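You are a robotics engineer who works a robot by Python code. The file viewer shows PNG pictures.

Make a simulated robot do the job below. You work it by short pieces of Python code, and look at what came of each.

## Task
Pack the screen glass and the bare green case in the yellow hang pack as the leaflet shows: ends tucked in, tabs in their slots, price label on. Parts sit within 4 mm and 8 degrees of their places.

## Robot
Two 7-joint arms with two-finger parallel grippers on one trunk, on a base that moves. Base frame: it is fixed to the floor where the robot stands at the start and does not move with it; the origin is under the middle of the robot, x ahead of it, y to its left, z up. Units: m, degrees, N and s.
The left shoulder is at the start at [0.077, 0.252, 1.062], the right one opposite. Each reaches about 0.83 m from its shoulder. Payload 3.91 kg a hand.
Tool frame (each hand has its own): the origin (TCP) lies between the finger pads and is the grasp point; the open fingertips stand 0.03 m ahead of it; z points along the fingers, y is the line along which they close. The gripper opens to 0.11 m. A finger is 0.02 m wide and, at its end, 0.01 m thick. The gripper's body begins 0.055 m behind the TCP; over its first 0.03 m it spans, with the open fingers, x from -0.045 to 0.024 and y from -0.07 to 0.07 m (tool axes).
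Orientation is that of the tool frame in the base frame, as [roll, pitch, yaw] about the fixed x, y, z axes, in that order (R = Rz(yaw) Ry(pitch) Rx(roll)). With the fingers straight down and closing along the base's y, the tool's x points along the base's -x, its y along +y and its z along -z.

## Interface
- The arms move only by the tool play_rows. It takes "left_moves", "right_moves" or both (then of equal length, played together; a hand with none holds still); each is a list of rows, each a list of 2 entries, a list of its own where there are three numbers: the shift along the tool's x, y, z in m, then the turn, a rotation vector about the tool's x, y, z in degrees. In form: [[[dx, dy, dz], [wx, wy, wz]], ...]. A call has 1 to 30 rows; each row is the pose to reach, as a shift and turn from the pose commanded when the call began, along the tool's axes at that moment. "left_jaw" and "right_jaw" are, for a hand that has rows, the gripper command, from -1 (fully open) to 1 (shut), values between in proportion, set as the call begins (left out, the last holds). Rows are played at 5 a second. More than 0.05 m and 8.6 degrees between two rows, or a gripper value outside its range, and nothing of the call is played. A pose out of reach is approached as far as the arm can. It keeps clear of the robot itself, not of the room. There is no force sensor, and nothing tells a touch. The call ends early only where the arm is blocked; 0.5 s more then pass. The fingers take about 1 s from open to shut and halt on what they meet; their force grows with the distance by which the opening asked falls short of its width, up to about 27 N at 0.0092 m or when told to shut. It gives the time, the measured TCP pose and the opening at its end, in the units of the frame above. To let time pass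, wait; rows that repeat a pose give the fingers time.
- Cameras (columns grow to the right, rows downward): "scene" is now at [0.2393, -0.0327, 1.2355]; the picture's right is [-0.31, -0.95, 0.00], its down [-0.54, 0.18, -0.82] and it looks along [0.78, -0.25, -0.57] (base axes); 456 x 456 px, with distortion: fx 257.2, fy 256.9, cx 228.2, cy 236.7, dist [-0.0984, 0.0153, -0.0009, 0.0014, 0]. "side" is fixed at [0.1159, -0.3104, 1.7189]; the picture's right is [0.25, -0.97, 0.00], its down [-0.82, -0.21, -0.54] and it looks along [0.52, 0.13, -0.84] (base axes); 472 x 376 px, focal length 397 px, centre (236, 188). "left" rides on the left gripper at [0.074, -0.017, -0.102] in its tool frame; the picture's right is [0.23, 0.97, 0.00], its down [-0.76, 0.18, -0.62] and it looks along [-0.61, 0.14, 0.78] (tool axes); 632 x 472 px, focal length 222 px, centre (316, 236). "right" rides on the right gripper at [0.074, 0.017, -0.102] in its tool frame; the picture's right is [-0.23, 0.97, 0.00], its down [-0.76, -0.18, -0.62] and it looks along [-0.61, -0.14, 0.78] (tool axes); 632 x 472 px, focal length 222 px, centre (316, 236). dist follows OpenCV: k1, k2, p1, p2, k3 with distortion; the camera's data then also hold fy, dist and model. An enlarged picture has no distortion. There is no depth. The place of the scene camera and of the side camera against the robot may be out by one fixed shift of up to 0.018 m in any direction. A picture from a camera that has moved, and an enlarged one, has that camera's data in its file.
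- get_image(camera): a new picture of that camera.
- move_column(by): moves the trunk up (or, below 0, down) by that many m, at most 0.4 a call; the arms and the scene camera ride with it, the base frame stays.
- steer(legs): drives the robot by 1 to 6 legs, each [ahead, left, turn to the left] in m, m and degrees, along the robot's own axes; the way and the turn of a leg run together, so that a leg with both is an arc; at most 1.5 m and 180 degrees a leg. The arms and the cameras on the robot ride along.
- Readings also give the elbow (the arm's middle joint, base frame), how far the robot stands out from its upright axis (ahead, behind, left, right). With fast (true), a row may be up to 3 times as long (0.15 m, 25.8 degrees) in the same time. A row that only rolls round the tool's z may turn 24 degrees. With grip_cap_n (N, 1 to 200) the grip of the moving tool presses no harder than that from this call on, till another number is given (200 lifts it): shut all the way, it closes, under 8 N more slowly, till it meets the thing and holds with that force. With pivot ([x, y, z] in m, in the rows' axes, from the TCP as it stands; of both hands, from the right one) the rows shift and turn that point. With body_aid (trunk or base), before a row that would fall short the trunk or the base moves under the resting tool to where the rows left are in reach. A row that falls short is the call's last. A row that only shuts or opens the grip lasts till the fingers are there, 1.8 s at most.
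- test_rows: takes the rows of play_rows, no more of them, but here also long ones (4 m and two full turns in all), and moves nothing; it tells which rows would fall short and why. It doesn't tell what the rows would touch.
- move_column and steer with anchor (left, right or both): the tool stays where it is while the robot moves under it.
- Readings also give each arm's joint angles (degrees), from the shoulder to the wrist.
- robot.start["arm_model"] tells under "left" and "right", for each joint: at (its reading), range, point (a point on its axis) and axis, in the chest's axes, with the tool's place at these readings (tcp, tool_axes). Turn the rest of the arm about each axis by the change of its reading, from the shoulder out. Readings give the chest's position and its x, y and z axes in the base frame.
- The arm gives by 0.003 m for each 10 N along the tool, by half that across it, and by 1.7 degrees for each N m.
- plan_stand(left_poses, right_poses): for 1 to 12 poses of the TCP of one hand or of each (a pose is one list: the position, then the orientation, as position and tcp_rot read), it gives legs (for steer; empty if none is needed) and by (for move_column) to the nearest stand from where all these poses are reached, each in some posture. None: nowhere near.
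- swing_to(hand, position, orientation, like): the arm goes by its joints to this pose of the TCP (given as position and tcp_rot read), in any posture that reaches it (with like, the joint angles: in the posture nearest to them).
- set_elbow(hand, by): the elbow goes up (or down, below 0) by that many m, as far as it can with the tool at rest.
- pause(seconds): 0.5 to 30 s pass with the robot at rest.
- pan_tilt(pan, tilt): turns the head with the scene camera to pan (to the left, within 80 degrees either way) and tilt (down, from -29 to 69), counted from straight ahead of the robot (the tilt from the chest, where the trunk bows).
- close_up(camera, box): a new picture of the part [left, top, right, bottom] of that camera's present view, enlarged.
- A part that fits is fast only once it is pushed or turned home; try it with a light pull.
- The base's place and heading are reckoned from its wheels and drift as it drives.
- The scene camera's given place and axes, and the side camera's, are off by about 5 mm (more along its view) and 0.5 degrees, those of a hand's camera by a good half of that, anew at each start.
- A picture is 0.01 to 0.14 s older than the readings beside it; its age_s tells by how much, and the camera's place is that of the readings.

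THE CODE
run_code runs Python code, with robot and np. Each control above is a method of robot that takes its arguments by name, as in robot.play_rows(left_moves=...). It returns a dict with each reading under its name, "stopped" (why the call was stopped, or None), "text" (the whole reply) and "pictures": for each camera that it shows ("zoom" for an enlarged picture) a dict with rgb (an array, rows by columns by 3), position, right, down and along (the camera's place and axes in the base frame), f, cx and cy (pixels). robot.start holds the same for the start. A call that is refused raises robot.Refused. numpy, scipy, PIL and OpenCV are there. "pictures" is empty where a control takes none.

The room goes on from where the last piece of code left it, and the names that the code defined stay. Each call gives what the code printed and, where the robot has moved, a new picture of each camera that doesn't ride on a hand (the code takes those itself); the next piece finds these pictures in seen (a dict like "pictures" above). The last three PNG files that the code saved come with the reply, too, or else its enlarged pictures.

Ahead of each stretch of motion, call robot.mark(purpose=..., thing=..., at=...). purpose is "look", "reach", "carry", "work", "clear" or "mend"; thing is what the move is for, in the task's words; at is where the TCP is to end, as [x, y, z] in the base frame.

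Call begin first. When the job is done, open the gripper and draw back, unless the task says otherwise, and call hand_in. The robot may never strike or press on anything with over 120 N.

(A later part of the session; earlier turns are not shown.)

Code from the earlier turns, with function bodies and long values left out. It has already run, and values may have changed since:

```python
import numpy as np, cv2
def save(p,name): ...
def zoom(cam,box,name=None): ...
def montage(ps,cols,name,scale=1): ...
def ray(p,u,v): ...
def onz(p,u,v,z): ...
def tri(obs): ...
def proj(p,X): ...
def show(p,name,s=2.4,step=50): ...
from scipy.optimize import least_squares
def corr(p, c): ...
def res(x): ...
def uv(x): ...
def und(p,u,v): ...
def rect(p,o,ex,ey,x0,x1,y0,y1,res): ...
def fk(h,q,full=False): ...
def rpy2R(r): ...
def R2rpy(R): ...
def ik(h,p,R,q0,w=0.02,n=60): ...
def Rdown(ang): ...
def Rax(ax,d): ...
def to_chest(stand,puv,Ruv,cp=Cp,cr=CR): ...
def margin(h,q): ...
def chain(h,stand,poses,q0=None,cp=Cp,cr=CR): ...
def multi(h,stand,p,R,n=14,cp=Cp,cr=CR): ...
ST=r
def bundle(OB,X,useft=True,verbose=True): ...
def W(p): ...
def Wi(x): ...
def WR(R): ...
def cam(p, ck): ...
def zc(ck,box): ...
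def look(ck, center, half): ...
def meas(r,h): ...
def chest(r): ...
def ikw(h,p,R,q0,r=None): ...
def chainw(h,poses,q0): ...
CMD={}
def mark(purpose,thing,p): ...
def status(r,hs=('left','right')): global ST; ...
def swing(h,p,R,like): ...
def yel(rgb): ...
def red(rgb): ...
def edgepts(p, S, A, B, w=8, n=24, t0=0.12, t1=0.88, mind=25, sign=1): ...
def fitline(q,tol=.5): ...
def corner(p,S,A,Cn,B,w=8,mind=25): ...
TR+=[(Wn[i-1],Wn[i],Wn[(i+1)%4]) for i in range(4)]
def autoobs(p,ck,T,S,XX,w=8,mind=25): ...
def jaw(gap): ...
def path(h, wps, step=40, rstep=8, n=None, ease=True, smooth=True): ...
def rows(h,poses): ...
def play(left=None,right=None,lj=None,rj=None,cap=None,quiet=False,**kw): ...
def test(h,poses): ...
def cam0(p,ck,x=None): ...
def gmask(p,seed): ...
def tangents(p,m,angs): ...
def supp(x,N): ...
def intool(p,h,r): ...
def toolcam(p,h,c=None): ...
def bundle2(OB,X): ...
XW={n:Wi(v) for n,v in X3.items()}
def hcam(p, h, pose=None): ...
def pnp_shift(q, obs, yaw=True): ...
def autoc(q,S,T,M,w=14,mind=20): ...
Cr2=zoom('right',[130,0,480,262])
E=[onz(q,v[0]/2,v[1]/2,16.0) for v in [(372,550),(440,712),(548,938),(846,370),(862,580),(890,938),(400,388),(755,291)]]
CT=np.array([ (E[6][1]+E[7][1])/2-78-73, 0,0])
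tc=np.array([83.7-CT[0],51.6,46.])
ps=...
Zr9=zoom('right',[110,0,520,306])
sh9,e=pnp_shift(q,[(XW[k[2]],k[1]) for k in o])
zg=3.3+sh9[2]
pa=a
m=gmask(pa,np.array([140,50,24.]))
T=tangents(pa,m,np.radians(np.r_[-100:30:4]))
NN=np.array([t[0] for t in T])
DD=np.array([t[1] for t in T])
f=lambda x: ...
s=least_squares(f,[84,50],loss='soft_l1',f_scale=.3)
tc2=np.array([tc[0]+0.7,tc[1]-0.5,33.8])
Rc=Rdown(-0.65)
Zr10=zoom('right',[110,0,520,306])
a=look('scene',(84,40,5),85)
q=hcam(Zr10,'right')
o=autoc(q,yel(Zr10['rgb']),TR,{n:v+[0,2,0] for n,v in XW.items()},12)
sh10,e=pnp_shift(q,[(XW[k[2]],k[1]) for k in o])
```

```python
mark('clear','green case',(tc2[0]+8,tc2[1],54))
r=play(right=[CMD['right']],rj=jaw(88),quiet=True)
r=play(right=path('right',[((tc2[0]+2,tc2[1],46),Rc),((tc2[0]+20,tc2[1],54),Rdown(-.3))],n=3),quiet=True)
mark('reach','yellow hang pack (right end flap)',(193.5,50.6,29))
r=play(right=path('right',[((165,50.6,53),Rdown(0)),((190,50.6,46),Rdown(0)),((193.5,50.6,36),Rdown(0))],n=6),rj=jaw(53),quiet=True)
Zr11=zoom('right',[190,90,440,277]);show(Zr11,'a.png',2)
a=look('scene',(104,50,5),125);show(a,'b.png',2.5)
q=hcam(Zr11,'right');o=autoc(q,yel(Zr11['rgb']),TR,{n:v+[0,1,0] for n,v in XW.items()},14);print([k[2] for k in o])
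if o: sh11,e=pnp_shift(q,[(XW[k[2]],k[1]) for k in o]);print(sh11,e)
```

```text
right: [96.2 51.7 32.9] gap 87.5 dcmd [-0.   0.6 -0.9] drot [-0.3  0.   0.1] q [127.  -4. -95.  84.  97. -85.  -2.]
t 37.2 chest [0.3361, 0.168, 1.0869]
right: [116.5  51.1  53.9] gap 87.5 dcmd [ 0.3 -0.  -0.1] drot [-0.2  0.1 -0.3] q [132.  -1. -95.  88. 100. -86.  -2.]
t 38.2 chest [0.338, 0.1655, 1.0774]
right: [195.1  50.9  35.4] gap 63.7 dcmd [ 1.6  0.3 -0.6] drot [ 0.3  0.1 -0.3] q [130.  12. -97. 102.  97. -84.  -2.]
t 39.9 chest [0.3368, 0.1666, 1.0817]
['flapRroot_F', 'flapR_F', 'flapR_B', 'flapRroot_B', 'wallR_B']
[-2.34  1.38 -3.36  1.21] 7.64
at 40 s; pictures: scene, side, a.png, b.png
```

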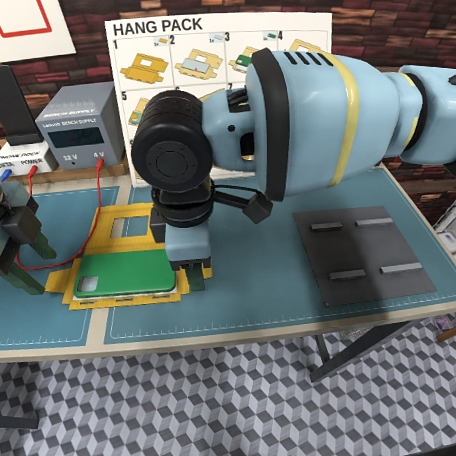

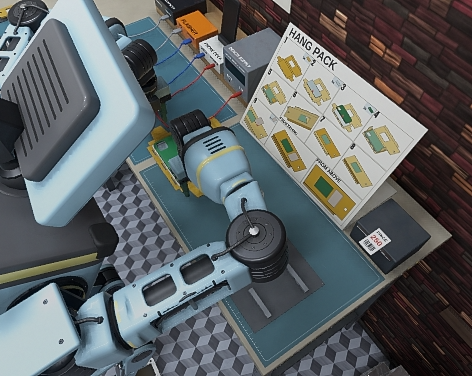

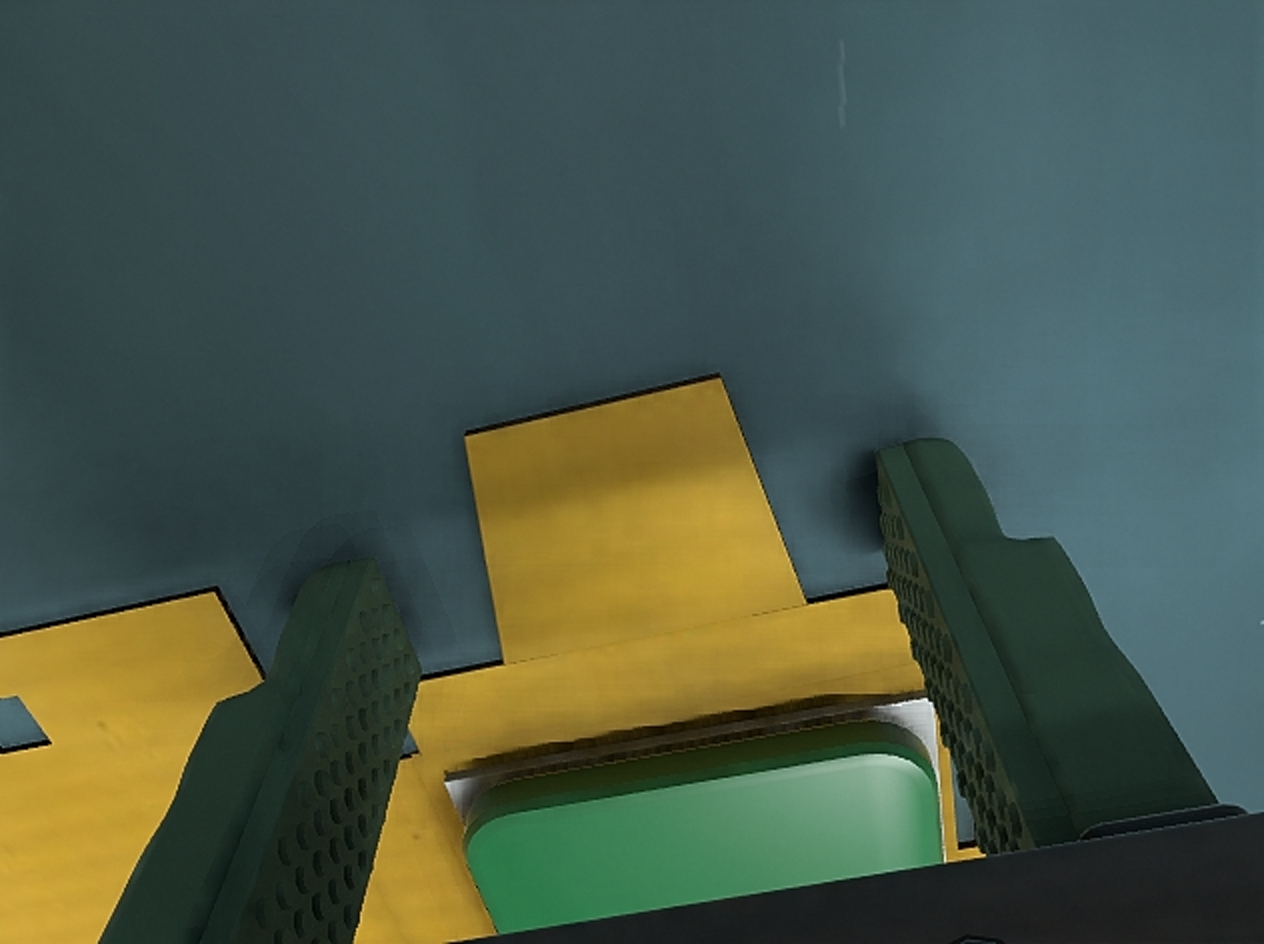

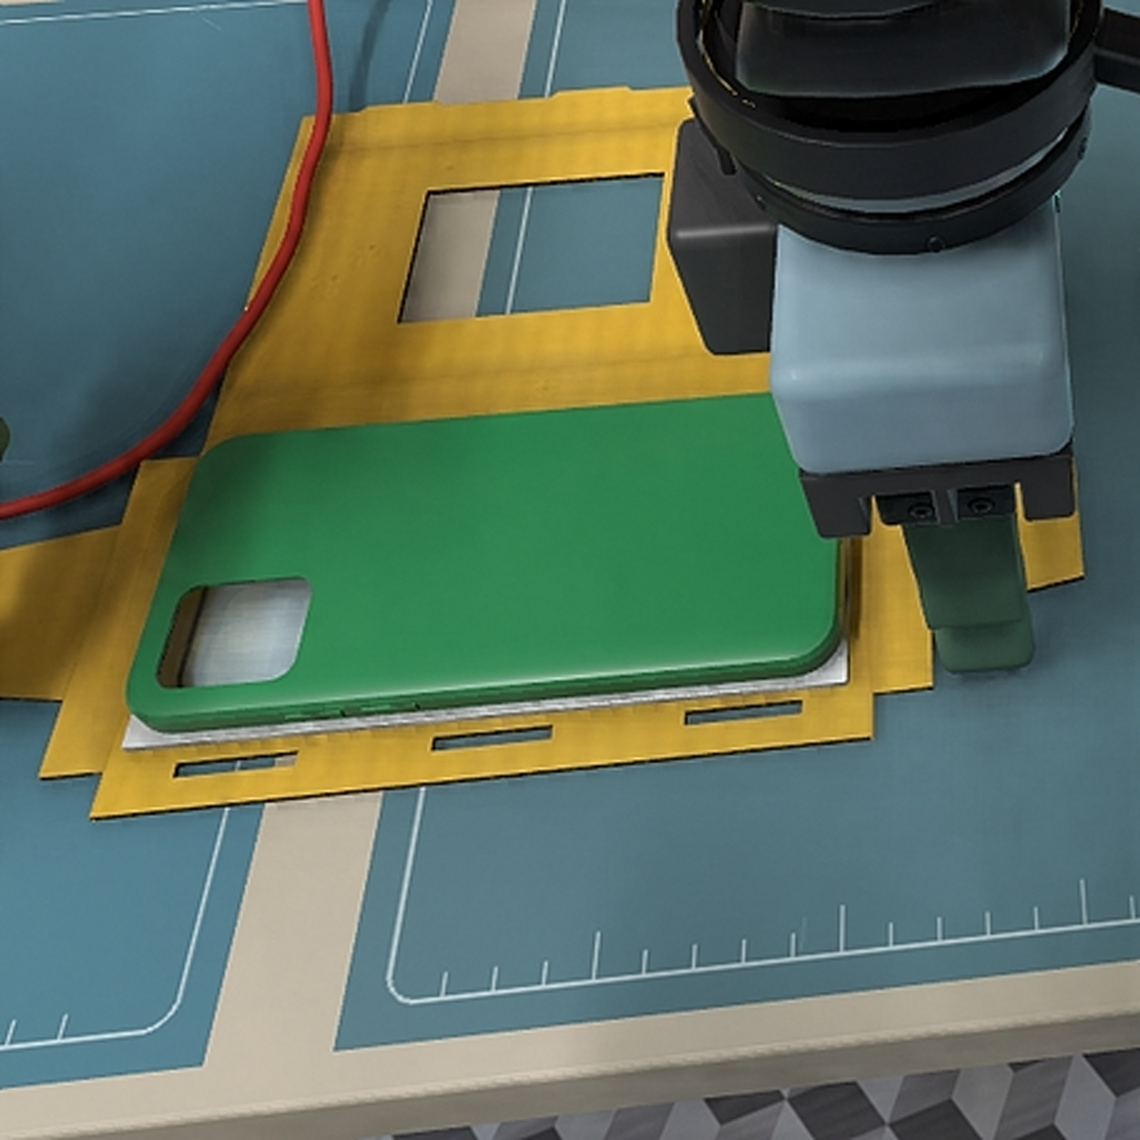

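```python
d11=dict(flapR_B=(464,436),flapR_F=(722,378),flapRroot_B=(503,664),flapRroot_F=(808,603),hang_F=(216,591))
print(pnp_shift(q,[(XW[n],np.array(v)/2) for n,v in d11.items()]))
Zr12=zoom('right',[190,90,440,277]);q=hcam(Zr12,'right');S=yel(Zr12['rgb'])
T4=[t for t in TR if t[1] in('flapR_B','flapR_F','flapRroot_B','flapRroot_F')]
o=autoc(q,S,T4,{n:v+[0,1,0] for n,v in XW.items()},14);print([(k[2],np.round(k[1]*2)) for k in o],pnp_shift(q,[(XW[k[2]],k[1]) for k in o]))
print(XW['flapRroot_F'],XW['flapRroot_B'])
show(Zr12,'a.png',1.5)
```

```text
(array([-0.45,  1.43,  0.14,  0.07]), 1.75)
[('flapRroot_F', array([808., 600.])), ('flapR_F', array([722., 373.])), ('flapR_B', array([464., 433.])), ('flapRroot_B', array([505., 662.]))] (array([0.44, 1.19, 1.12, 0.35]), 0.94)
[181.1055  26.7059   1.4125] [180.8629  72.6947   1.2664]
at 40 s; pictures: a.png
```

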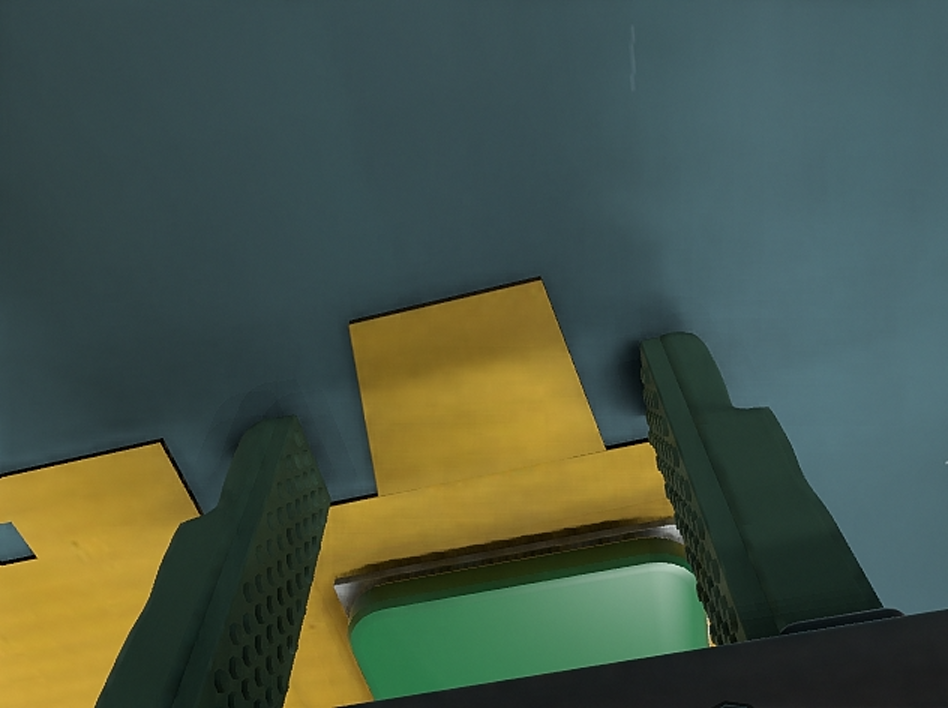

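```python
r=play(right=path('right',[((192.6,51.0,29.0),Rdown(0))],n=3),rj=jaw(50),quiet=True)
r=play(right=[CMD['right']],rj=1.0,cap=8,quiet=True)
Zr12=zoom('right',[230,130,400,257]);q=hcam(Zr12,'right');S=yel(Zr12['rgb']);show(Zr12,'a.png',2)
a=look('scene',(185,30,5),40);show(a,'b.png',2)
```

```text
right: [192.8  50.2  31.1] gap 50.0 dcmd [ 0.2 -0.8  2.1] drot [ 0.   0.1 -0.3] q [129.  12. -97. 101.  96. -83.  -2.]
t 41.5 chest [0.3367, 0.1666, 1.0817]
right: [192.6  50.2  31.1] gap 44.4 dcmd [ 0.  -0.8  2.1] drot [-0.1  0.  -0.2] q [129.  12. -97. 101.  96. -84.  -2.]
t 42.3 chest [0.3364, 0.1668, 1.0817]
at 42 s; pictures: scene, side, a.png, b.png
```

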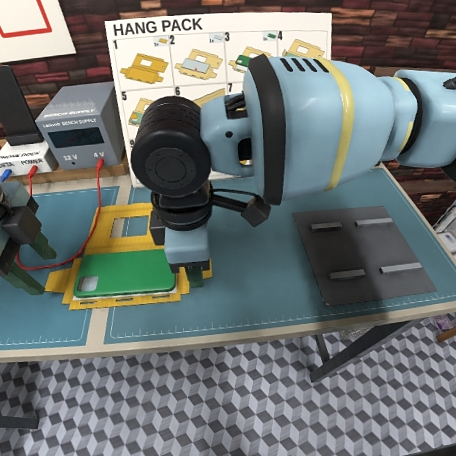

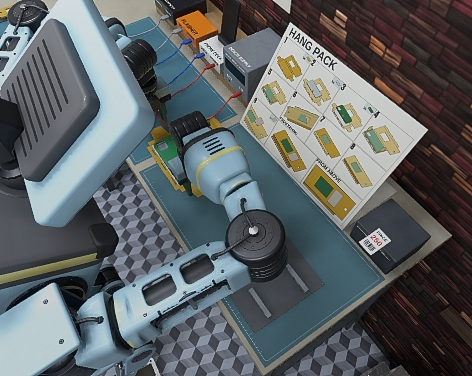

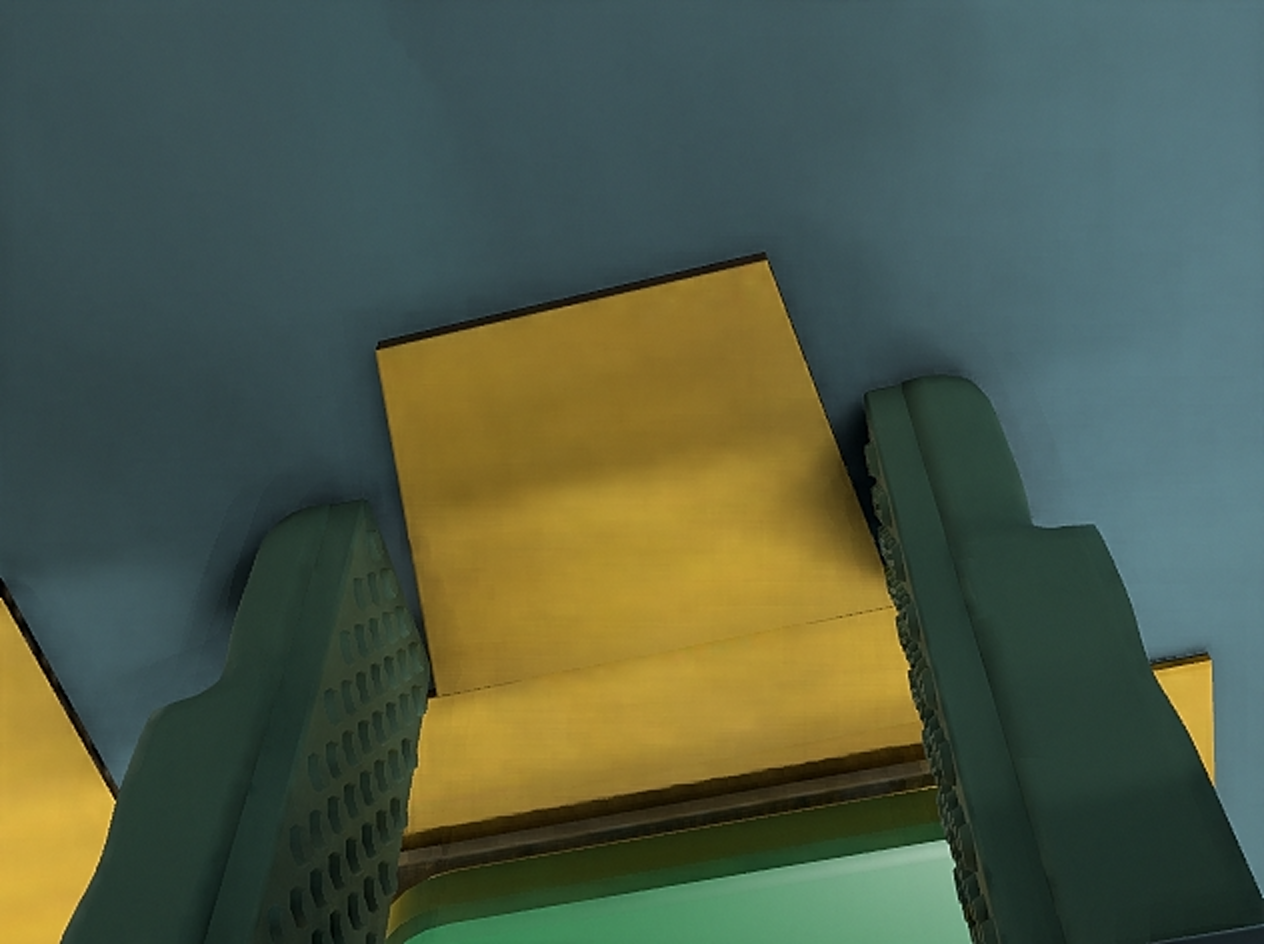

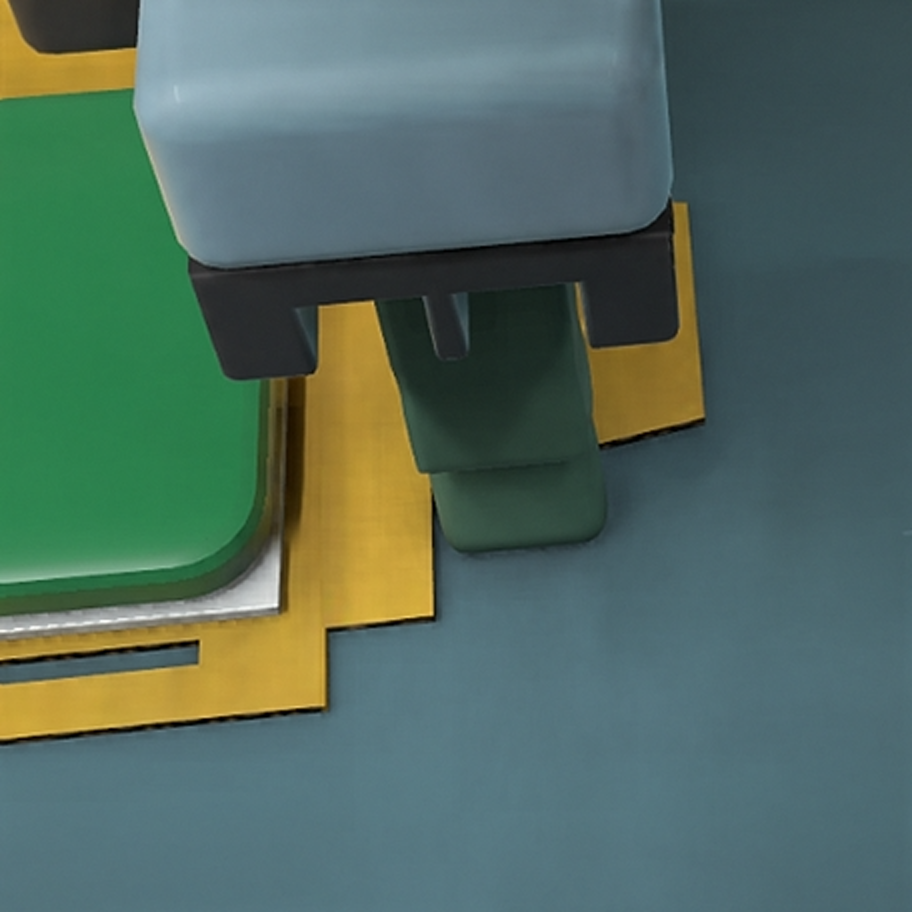

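```python
def tip2tcp(pt,R,x=1.2,y=0,z=29.9): return np.array(pt,float)-R@np.array([x,y,z])
RL=Rax([0,1,0],-20)@Rdown(180)
lh=tip2tcp((50+62,50.5,21),RL,x=10.7);print(lh)
mark('work','yellow hang pack (draw it clear of the lead)',(242.6,51,31.8))
rp=path('right',[((194,51,31.6),Rdown(0)),((242.6,51,31.8),Rdown(0))],n=8,smooth=False)
rp=[(np.array([193.,51,31.5]),Rdown(0))]+[(np.array([193+49.6*s,51,31.8]),Rdown(0)) for s in (.08,.22,.40,.60,.78,.92,1)]
lp=path('left',[((40,49,62),Rax([0,1,0],-12)@Rdown(180)),(lh,RL)],n=8)
r=play(lp,rp)
Zr13=zoom('right',[200,130,430,302]);show(Zr13,'a.png',2)
a=look('scene',(134,90,5),150);show(a,'b.png',2.5)
Zl13=zoom('left',[130,60,500,336]);show(Zl13,'c.png',2)
```

```text
[111.8283  50.5     52.7564]
left: [110.5  52.   53.2] gap 50.5 dcmd [-1.3  1.5  0.4] drot [-0.3 -0.   0.2] q [124.  41. -89. 118.  97. -72. -14.]
right: [241.7  51.4  31.9] gap 21.8 dcmd [-0.9  0.4  0.1] drot [ 0.2  0.2 -0.2] q [129.  21. -97. 108.  95. -84.  -4.]
t 44.4 chest [0.3376, 0.1674, 1.0822]
at 45 s; pictures: scene, side, a.png, b.png, c.png
```

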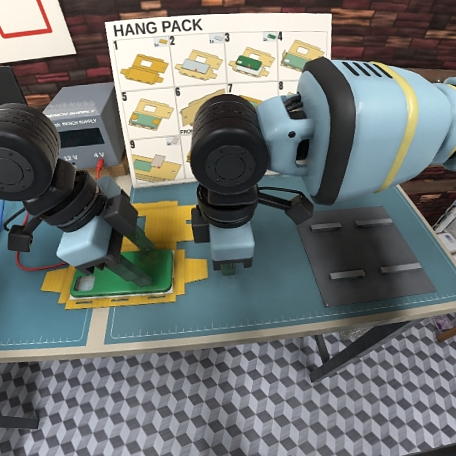

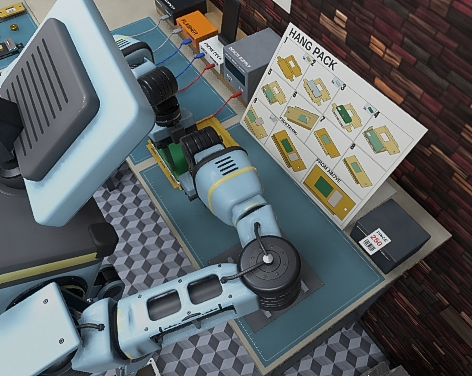

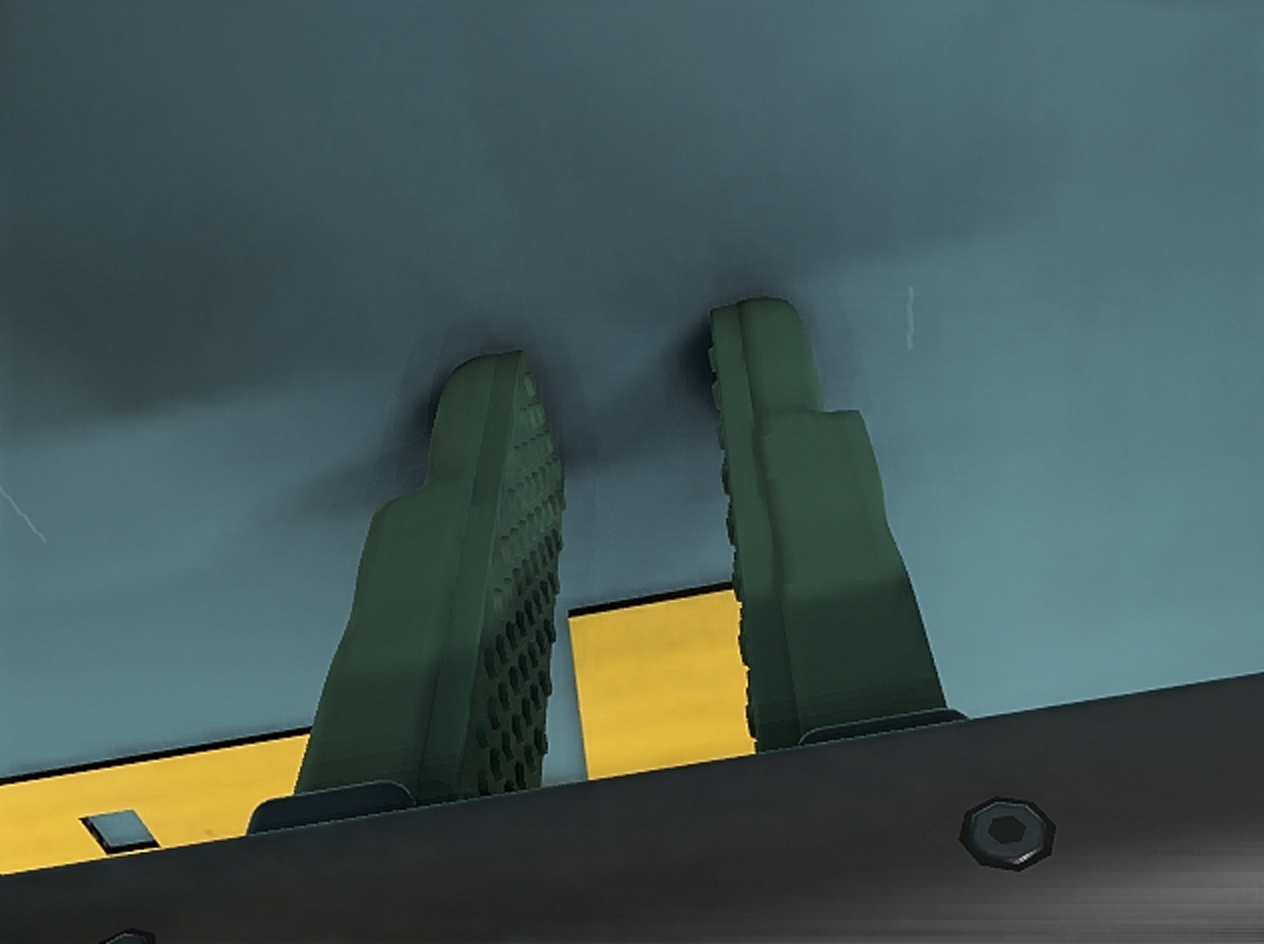

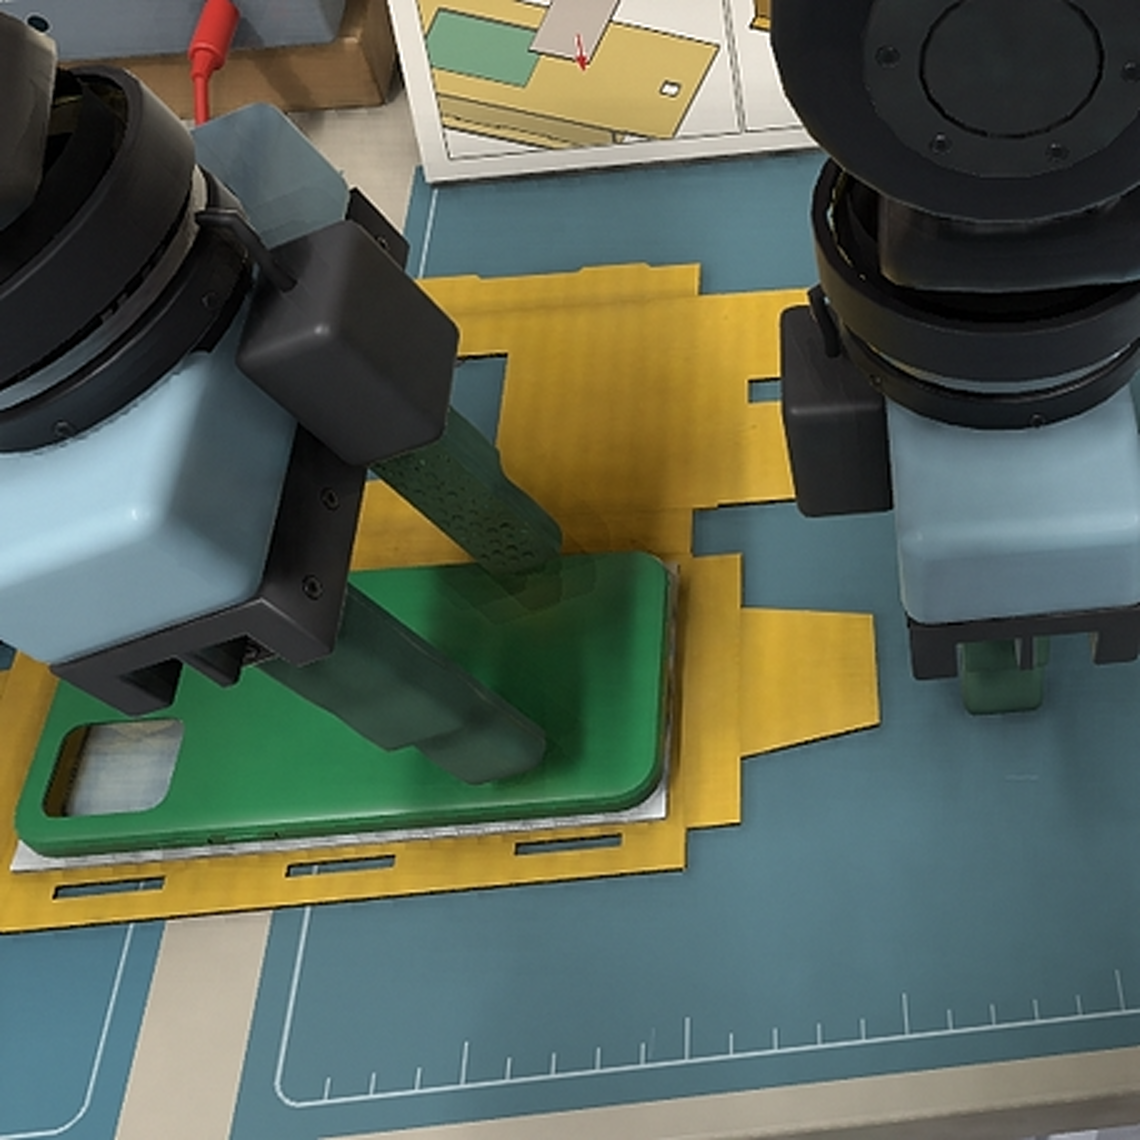

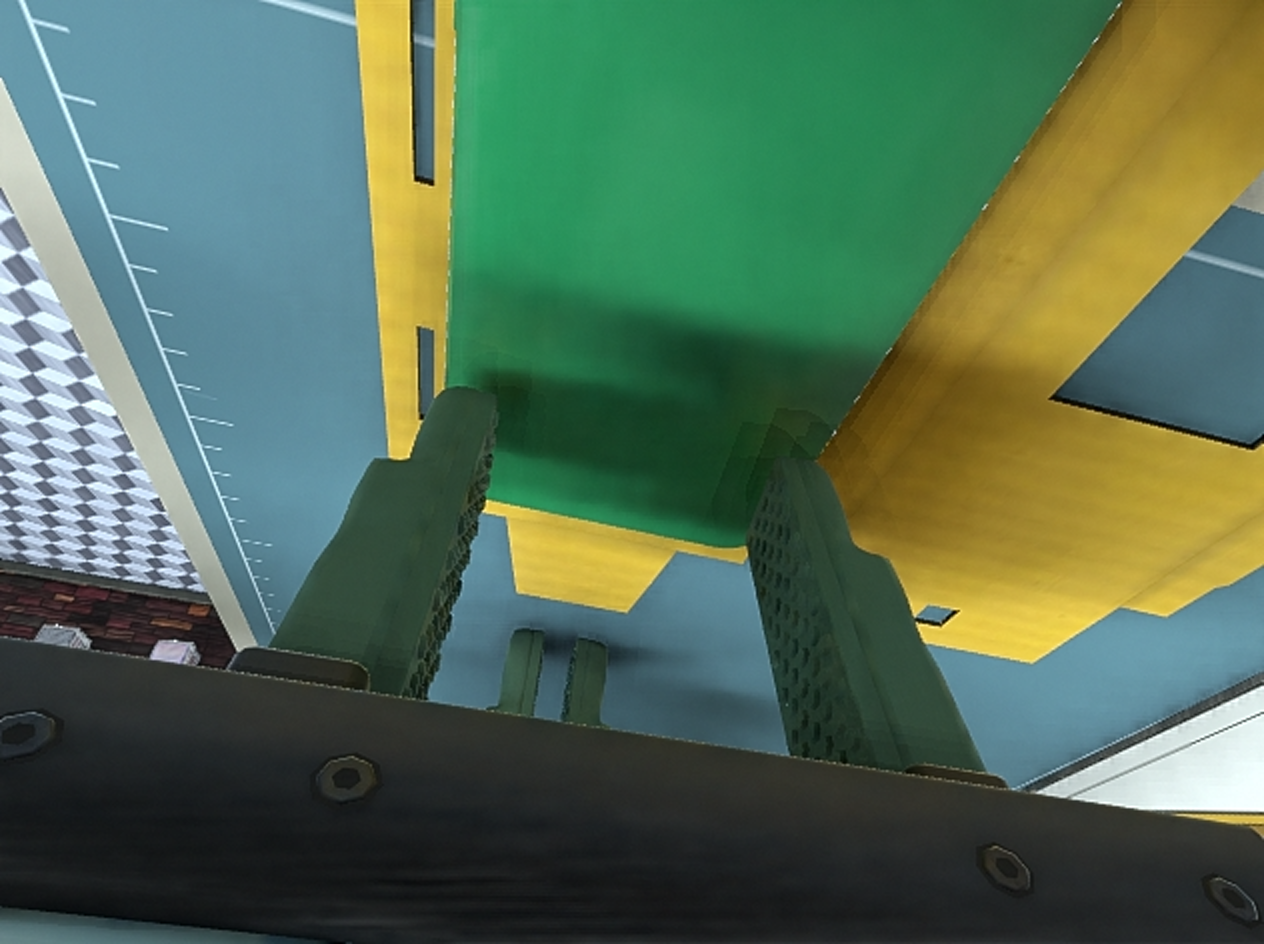

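```python
def packfit(q,guess=(0,0,0),w=14,T=None,mind=20,fixz=None):
    c=np.array([83.7,49.5,1.45])
    M={n:(v-c)@Rax([0,0,1],guess[2]).T+c+[guess[0],guess[1],0] for n,v in XW.items()}
    o=autoc(q,yel(q['rgb']),T or TR,M,w,mind)
    Xs=np.array([XW[k[2]] for k in o]);px=np.array([k[1] for k in o])
    f=lambda x:np.append((proj(q,(Xs-c)@Rax([0,0,1],x[3]).T+c+x[:3])-px).ravel(),0 if fixz is None else (x[2]-fixz)*100)
    s=least_squares(f,[guess[0],guess[1],0,guess[2]],loss='soft_l1');print([k[2] for k in o],np.round(s.x,2),'res',np.round(np.abs(s.fun).max(),1));return s.x
packfit(a,(-4,0,0),w=10,fixz=0)
b=look('side',(0,120,0),110);c=look('scene',(-10,60,0),70);d_=zoom('left',[330,0,632,226])
montage([b,c,d_],2,'a.png',1.4)
```

```text
['base_FR', 'base_Rn', 'wallR_F', 'flapRroot_F', 'flapR_F', 'flapR_B', 'flapRroot_B', 'wallR_B', 'fw_Rroot'] [-7.01  0.7   0.   -0.45] res 0.7
at 45 s; pictures: a.png
```

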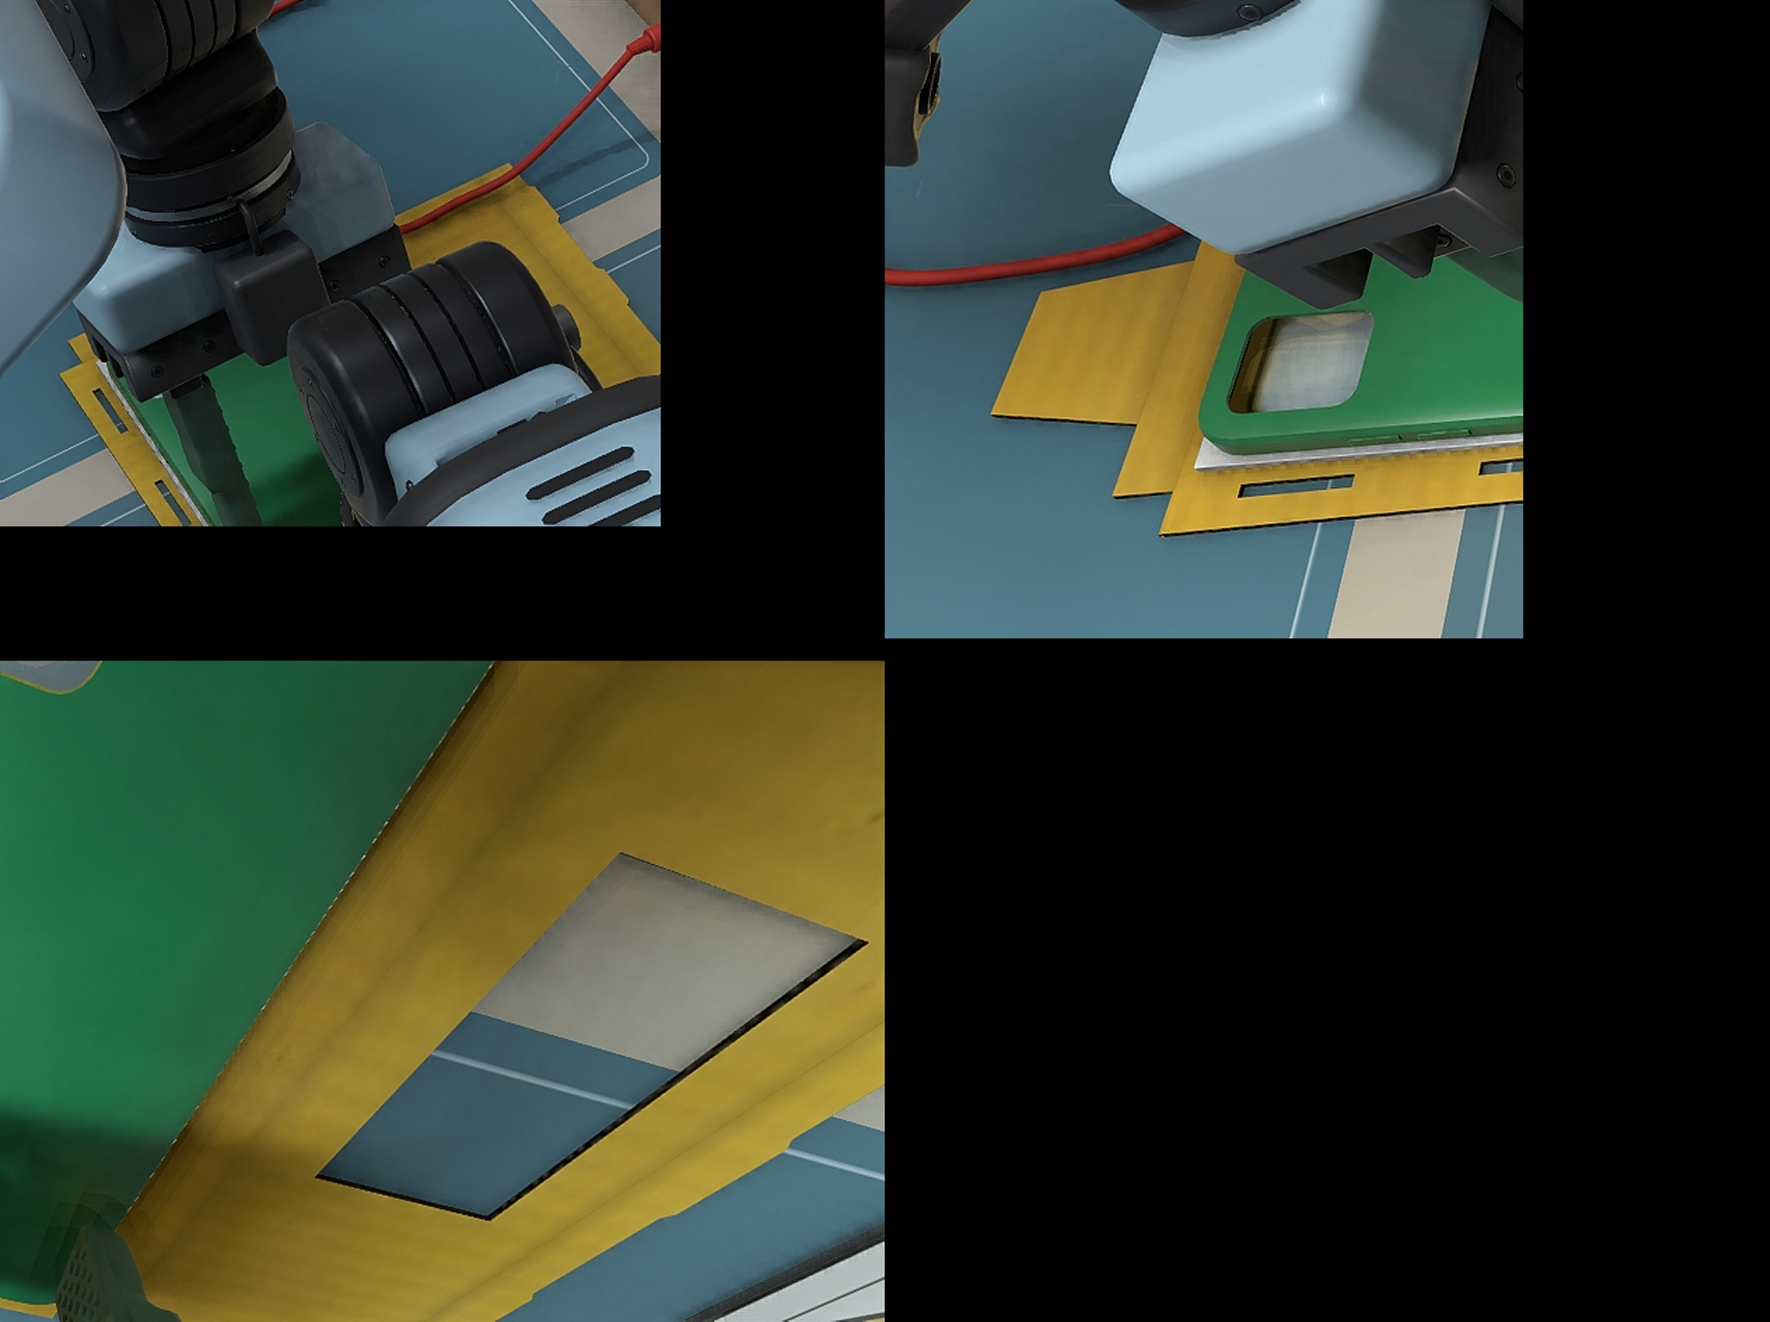

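```python
q=hcam(Zr12,'right',(np.array([192.6,51,29.]),Rdown(0)))
d12=dict(flapR_B=(376,350),flapR_F=(768,259),flapRroot_B=(437,696),base_FR=(1211,659))
d12b=dict(flapR_B=(376,350),flapR_F=(768,259),flapRroot_B=(437,696),wallR_F=(1211,659))
sh,e=pnp_shift(q,[(XW[n],np.array(v)/2) for n,v in d12b.items()]);print(sh,e,'tips above table',29-29.9-(1.42+sh[2]-1.5))
print('pad corners',[np.round(onz(q,v[0]/2,v[1]/2,-0.9)-sh[:3],1) for v in [(362,500),(430,660),(864,395)]])
b=zoom('left',[290,222,350,267]);c=look('scene',(243,45,5),20);d_=zoom('right',[270,160,375,238])
montage([b,c,d_],2,'a.png',1.4)
print(packfit(look('scene',(80,50,5),125),(-7,0.7,-.4),w=8,fixz=0))
```

```text
[ 7.06 -1.9  16.5  -1.48] 25.69 tips above table -17.32
pad corners [array([196.2,  76.3, -17.4]), array([178. ,  75.6, -17.4]), array([196. ,  30.2, -17.4])]
['base_FL', 'base_FR', 'base_Rn', 'wallR_F', 'flapRroot_F', 'flapRroot_B', 'wallR_B', 'flapLroot_B', 'flapL_B', 'flapLroot_F', 'wallL_F', 'base_Ln', 'fw_Rroot'] [-6.97  0.94  0.   -0.56] res 0.7
[-6.9697  0.9372  0.     -0.5607]
at 45 s; pictures: a.png
```

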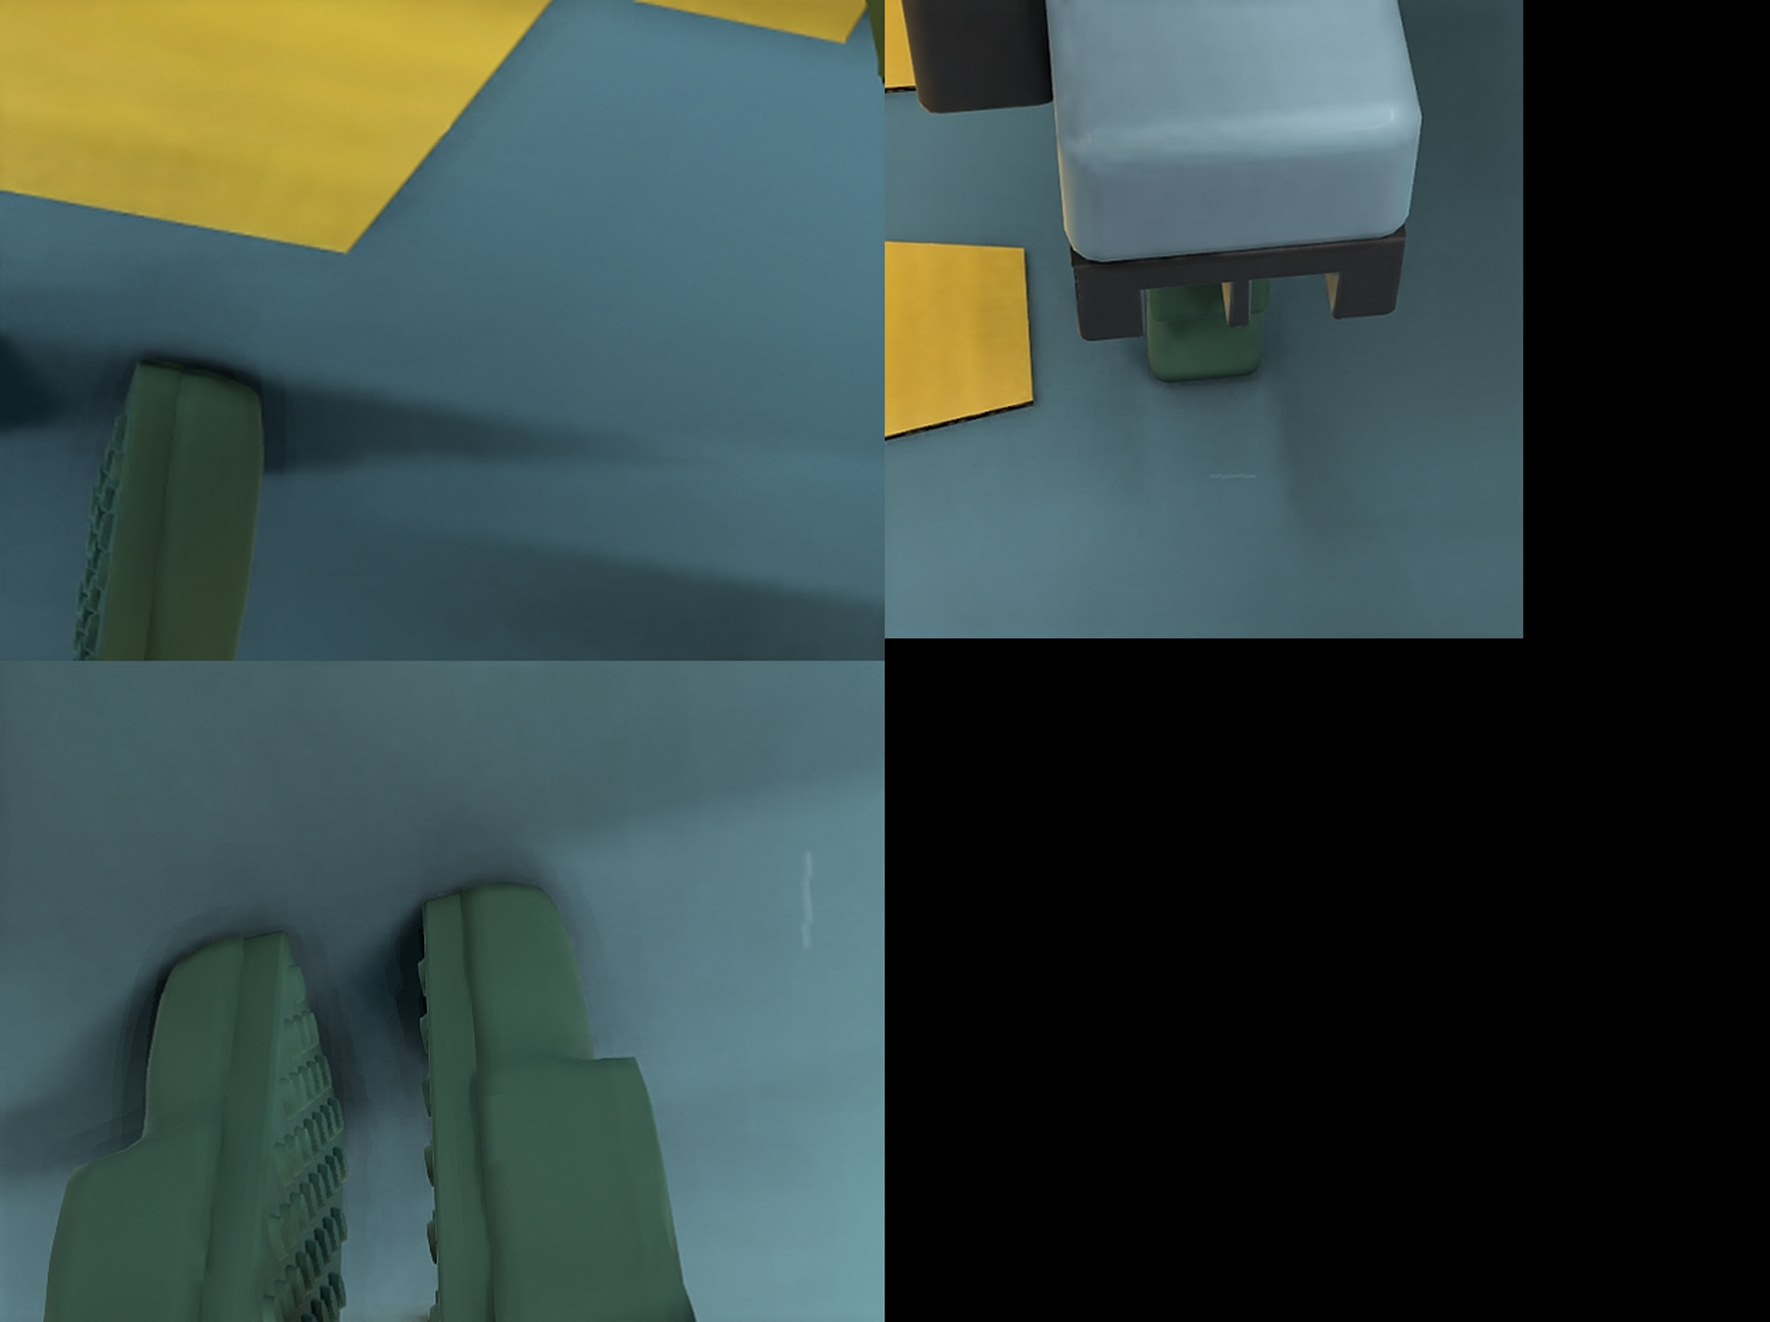

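```python
sh,e=pnp_shift(q,[(XW[n],np.array(v)/2) for n,v in d12.items()]);print(sh,e,'tips above table',29-29.9-(1.42+sh[2]-1.5))
print('pad corners',[np.round(onz(q,v[0]/2,v[1]/2,-0.9)-sh[:3],1) for v in [(362,500),(430,660),(864,395)]])
for k in ('flapRroot_B','flapR_B','flapR_F','flapRroot_F'): print(k,np.round(XW[k],1))
# thickness from the dark edge
A_=onz(q,572/2,305/2,1.42+sh[2]);o_,d_=ray(q,571/2,297.5/2);t=(A_[0]-o_[0])/d_[0];print('thickness',A_[2]-(o_+t*d_)[2])
print(ST['right_elbow'],ST['right_position'])
```

```text
[ 0.63  1.48 -1.6   0.48] 2.22 tips above table 0.7800000000000016
pad corners [array([202.7,  72.9,   0.7]), array([184.5,  72.2,   0.7]), array([202.5,  26.8,   0.7])]
flapRroot_B [180.9  72.7   1.3]
flapR_B [216.7  66.4   1.4]
flapR_F [216.6  33.    1.5]
flapRroot_F [181.1  26.7   1.4]
thickness 1.7044749142655746
[0.3577, -0.3155, 1.1092] [0.5975, -0.1222, 0.8911]
at 45 s; pictures: none, as the robot has not moved
```

```python
mark('mend','yellow hang pack (right end wall)',(172.5,50.75,29.5))
lh=tip2tcp((70,50.5,21),RL,x=10.7)
rp=path('right',[((232,51,40),Rdown(0)),((182,50.75,41),Rdown(-.5)),((172.5,50.75,36),Rdown(-.5))],n=7)
lp=path('left',[(lh,RL)],n=4)
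r=robot.play_rows(left_moves=rows('left',lp+[lp[-1]]*3),right_moves=rows('right',rp),right_jaw=jaw(89),grip_cap_n=200);CMD['left']=(lp[-1][0],lp[-1][1]);CMD['right']=(rp[-1][0],rp[-1][1]);status(r)
Zr14=zoom('right',[170,110,450,319]);show(Zr14,'a.png',2)
q=hcam(Zr14,'right');x14=packfit(q,(-7,1.9,-.5),w=10)
```

```text
left: [70.3 49.5 52.4] gap 50.5 dcmd [ 0.5 -1.  -0.4] drot [-0.3 -0.   0.1] q [122.  48. -89. 120.  98. -73. -19.]
right: [172.3  51.3  36. ] gap 88.7 dcmd [-0.2  0.6 -0. ] drot [-0.  -0.1 -0.2] q [127.   9. -96.  97.  95. -85.  -1.]
t 47.0 chest [0.3373, 0.1684, 1.0894]
['base_FR', 'base_Rn', 'wallR_F', 'flapRroot_F', 'flapR_F', 'flapR_B', 'flapRroot_B', 'wallR_B'] [-5.99  1.26 -0.01 -0.36] res 1.2
at 47 s; pictures: scene, side, a.png
```

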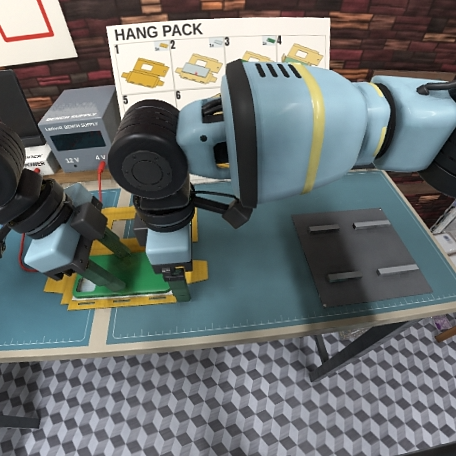

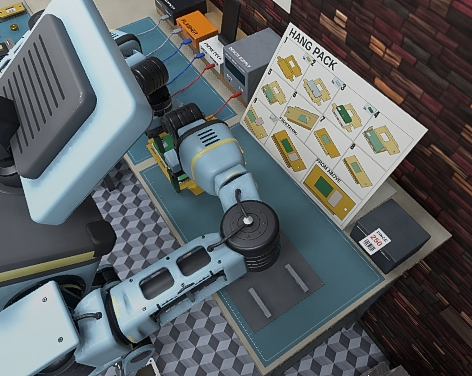

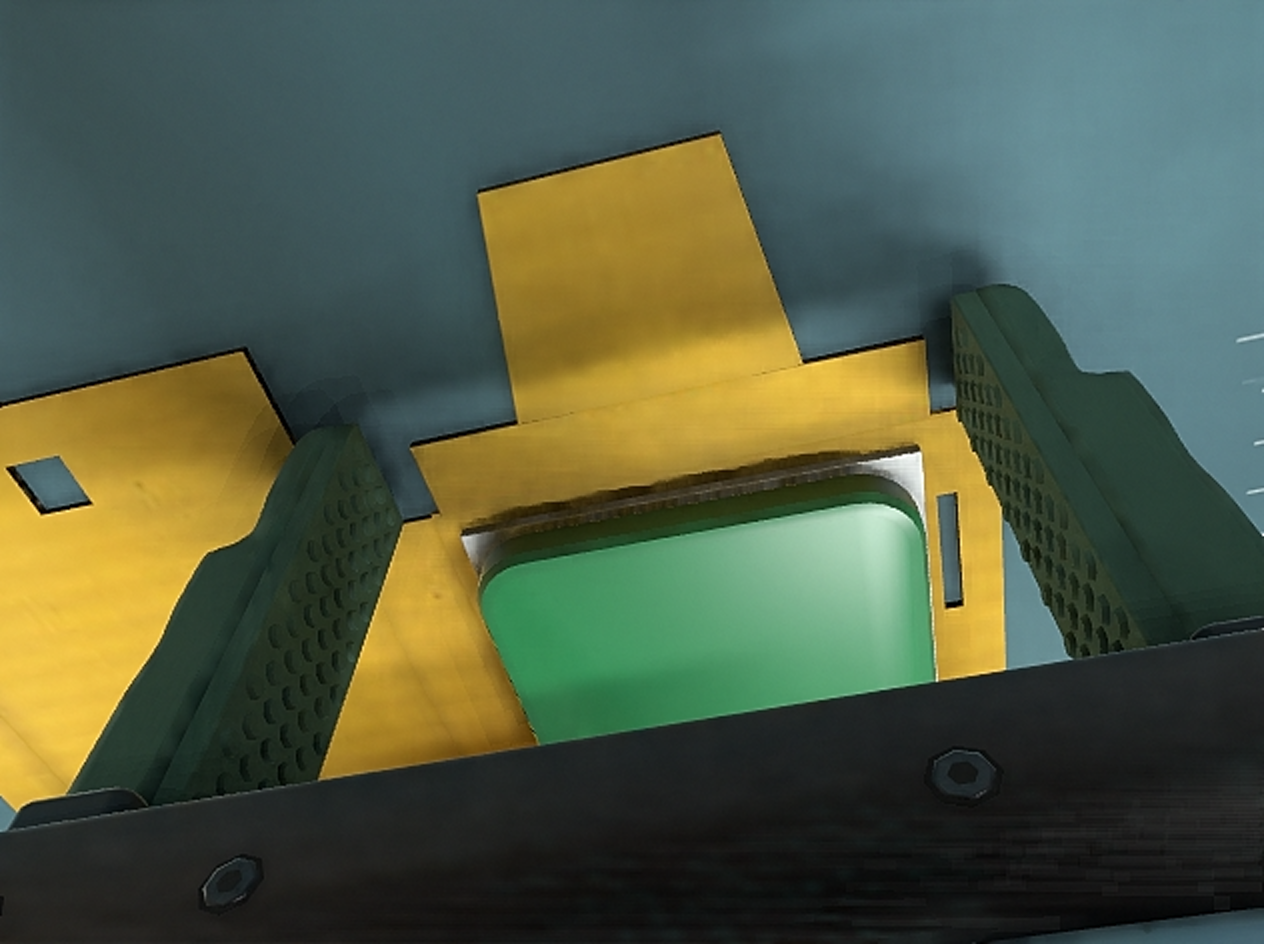

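```python
Rw=Rdown(-.3)
r=play(right=path('right',[((173.5,50.4,29.8),Rw)],n=3),quiet=True)
r=play(right=[CMD['right']],rj=jaw(79.3),cap=6,quiet=True)
Zr15=zoom('right',[170,110,450,319]);show(Zr15,'a.png',2)
q=hcam(Zr15,'right');x15=packfit(q,(-6,1.3,-.4),w=10)
```

```text
right: [172.6  51.3  30.8] gap 88.7 dcmd [-0.9  0.9  1. ] drot [-0.   0.  -0.4] q [127.   9. -96.  98.  95. -84.  -1.]
t 47.8 chest [0.3373, 0.1686, 1.0894]
right: [173.6  51.7  31.1] gap 82.1 dcmd [0.1 1.3 1.3] drot [-0.1  0.   0. ] q [127.   9. -96.  98.  95. -84.  -2.]
t 48.6 chest [0.3372, 0.1685, 1.0894]
['wallR_F', 'flapRroot_F', 'flapR_F', 'flapR_B', 'flapRroot_B', 'wallR_B'] [-5.77  2.11 -0.06 -0.76] res 0.9
at 49 s; pictures: scene, side, a.png
```

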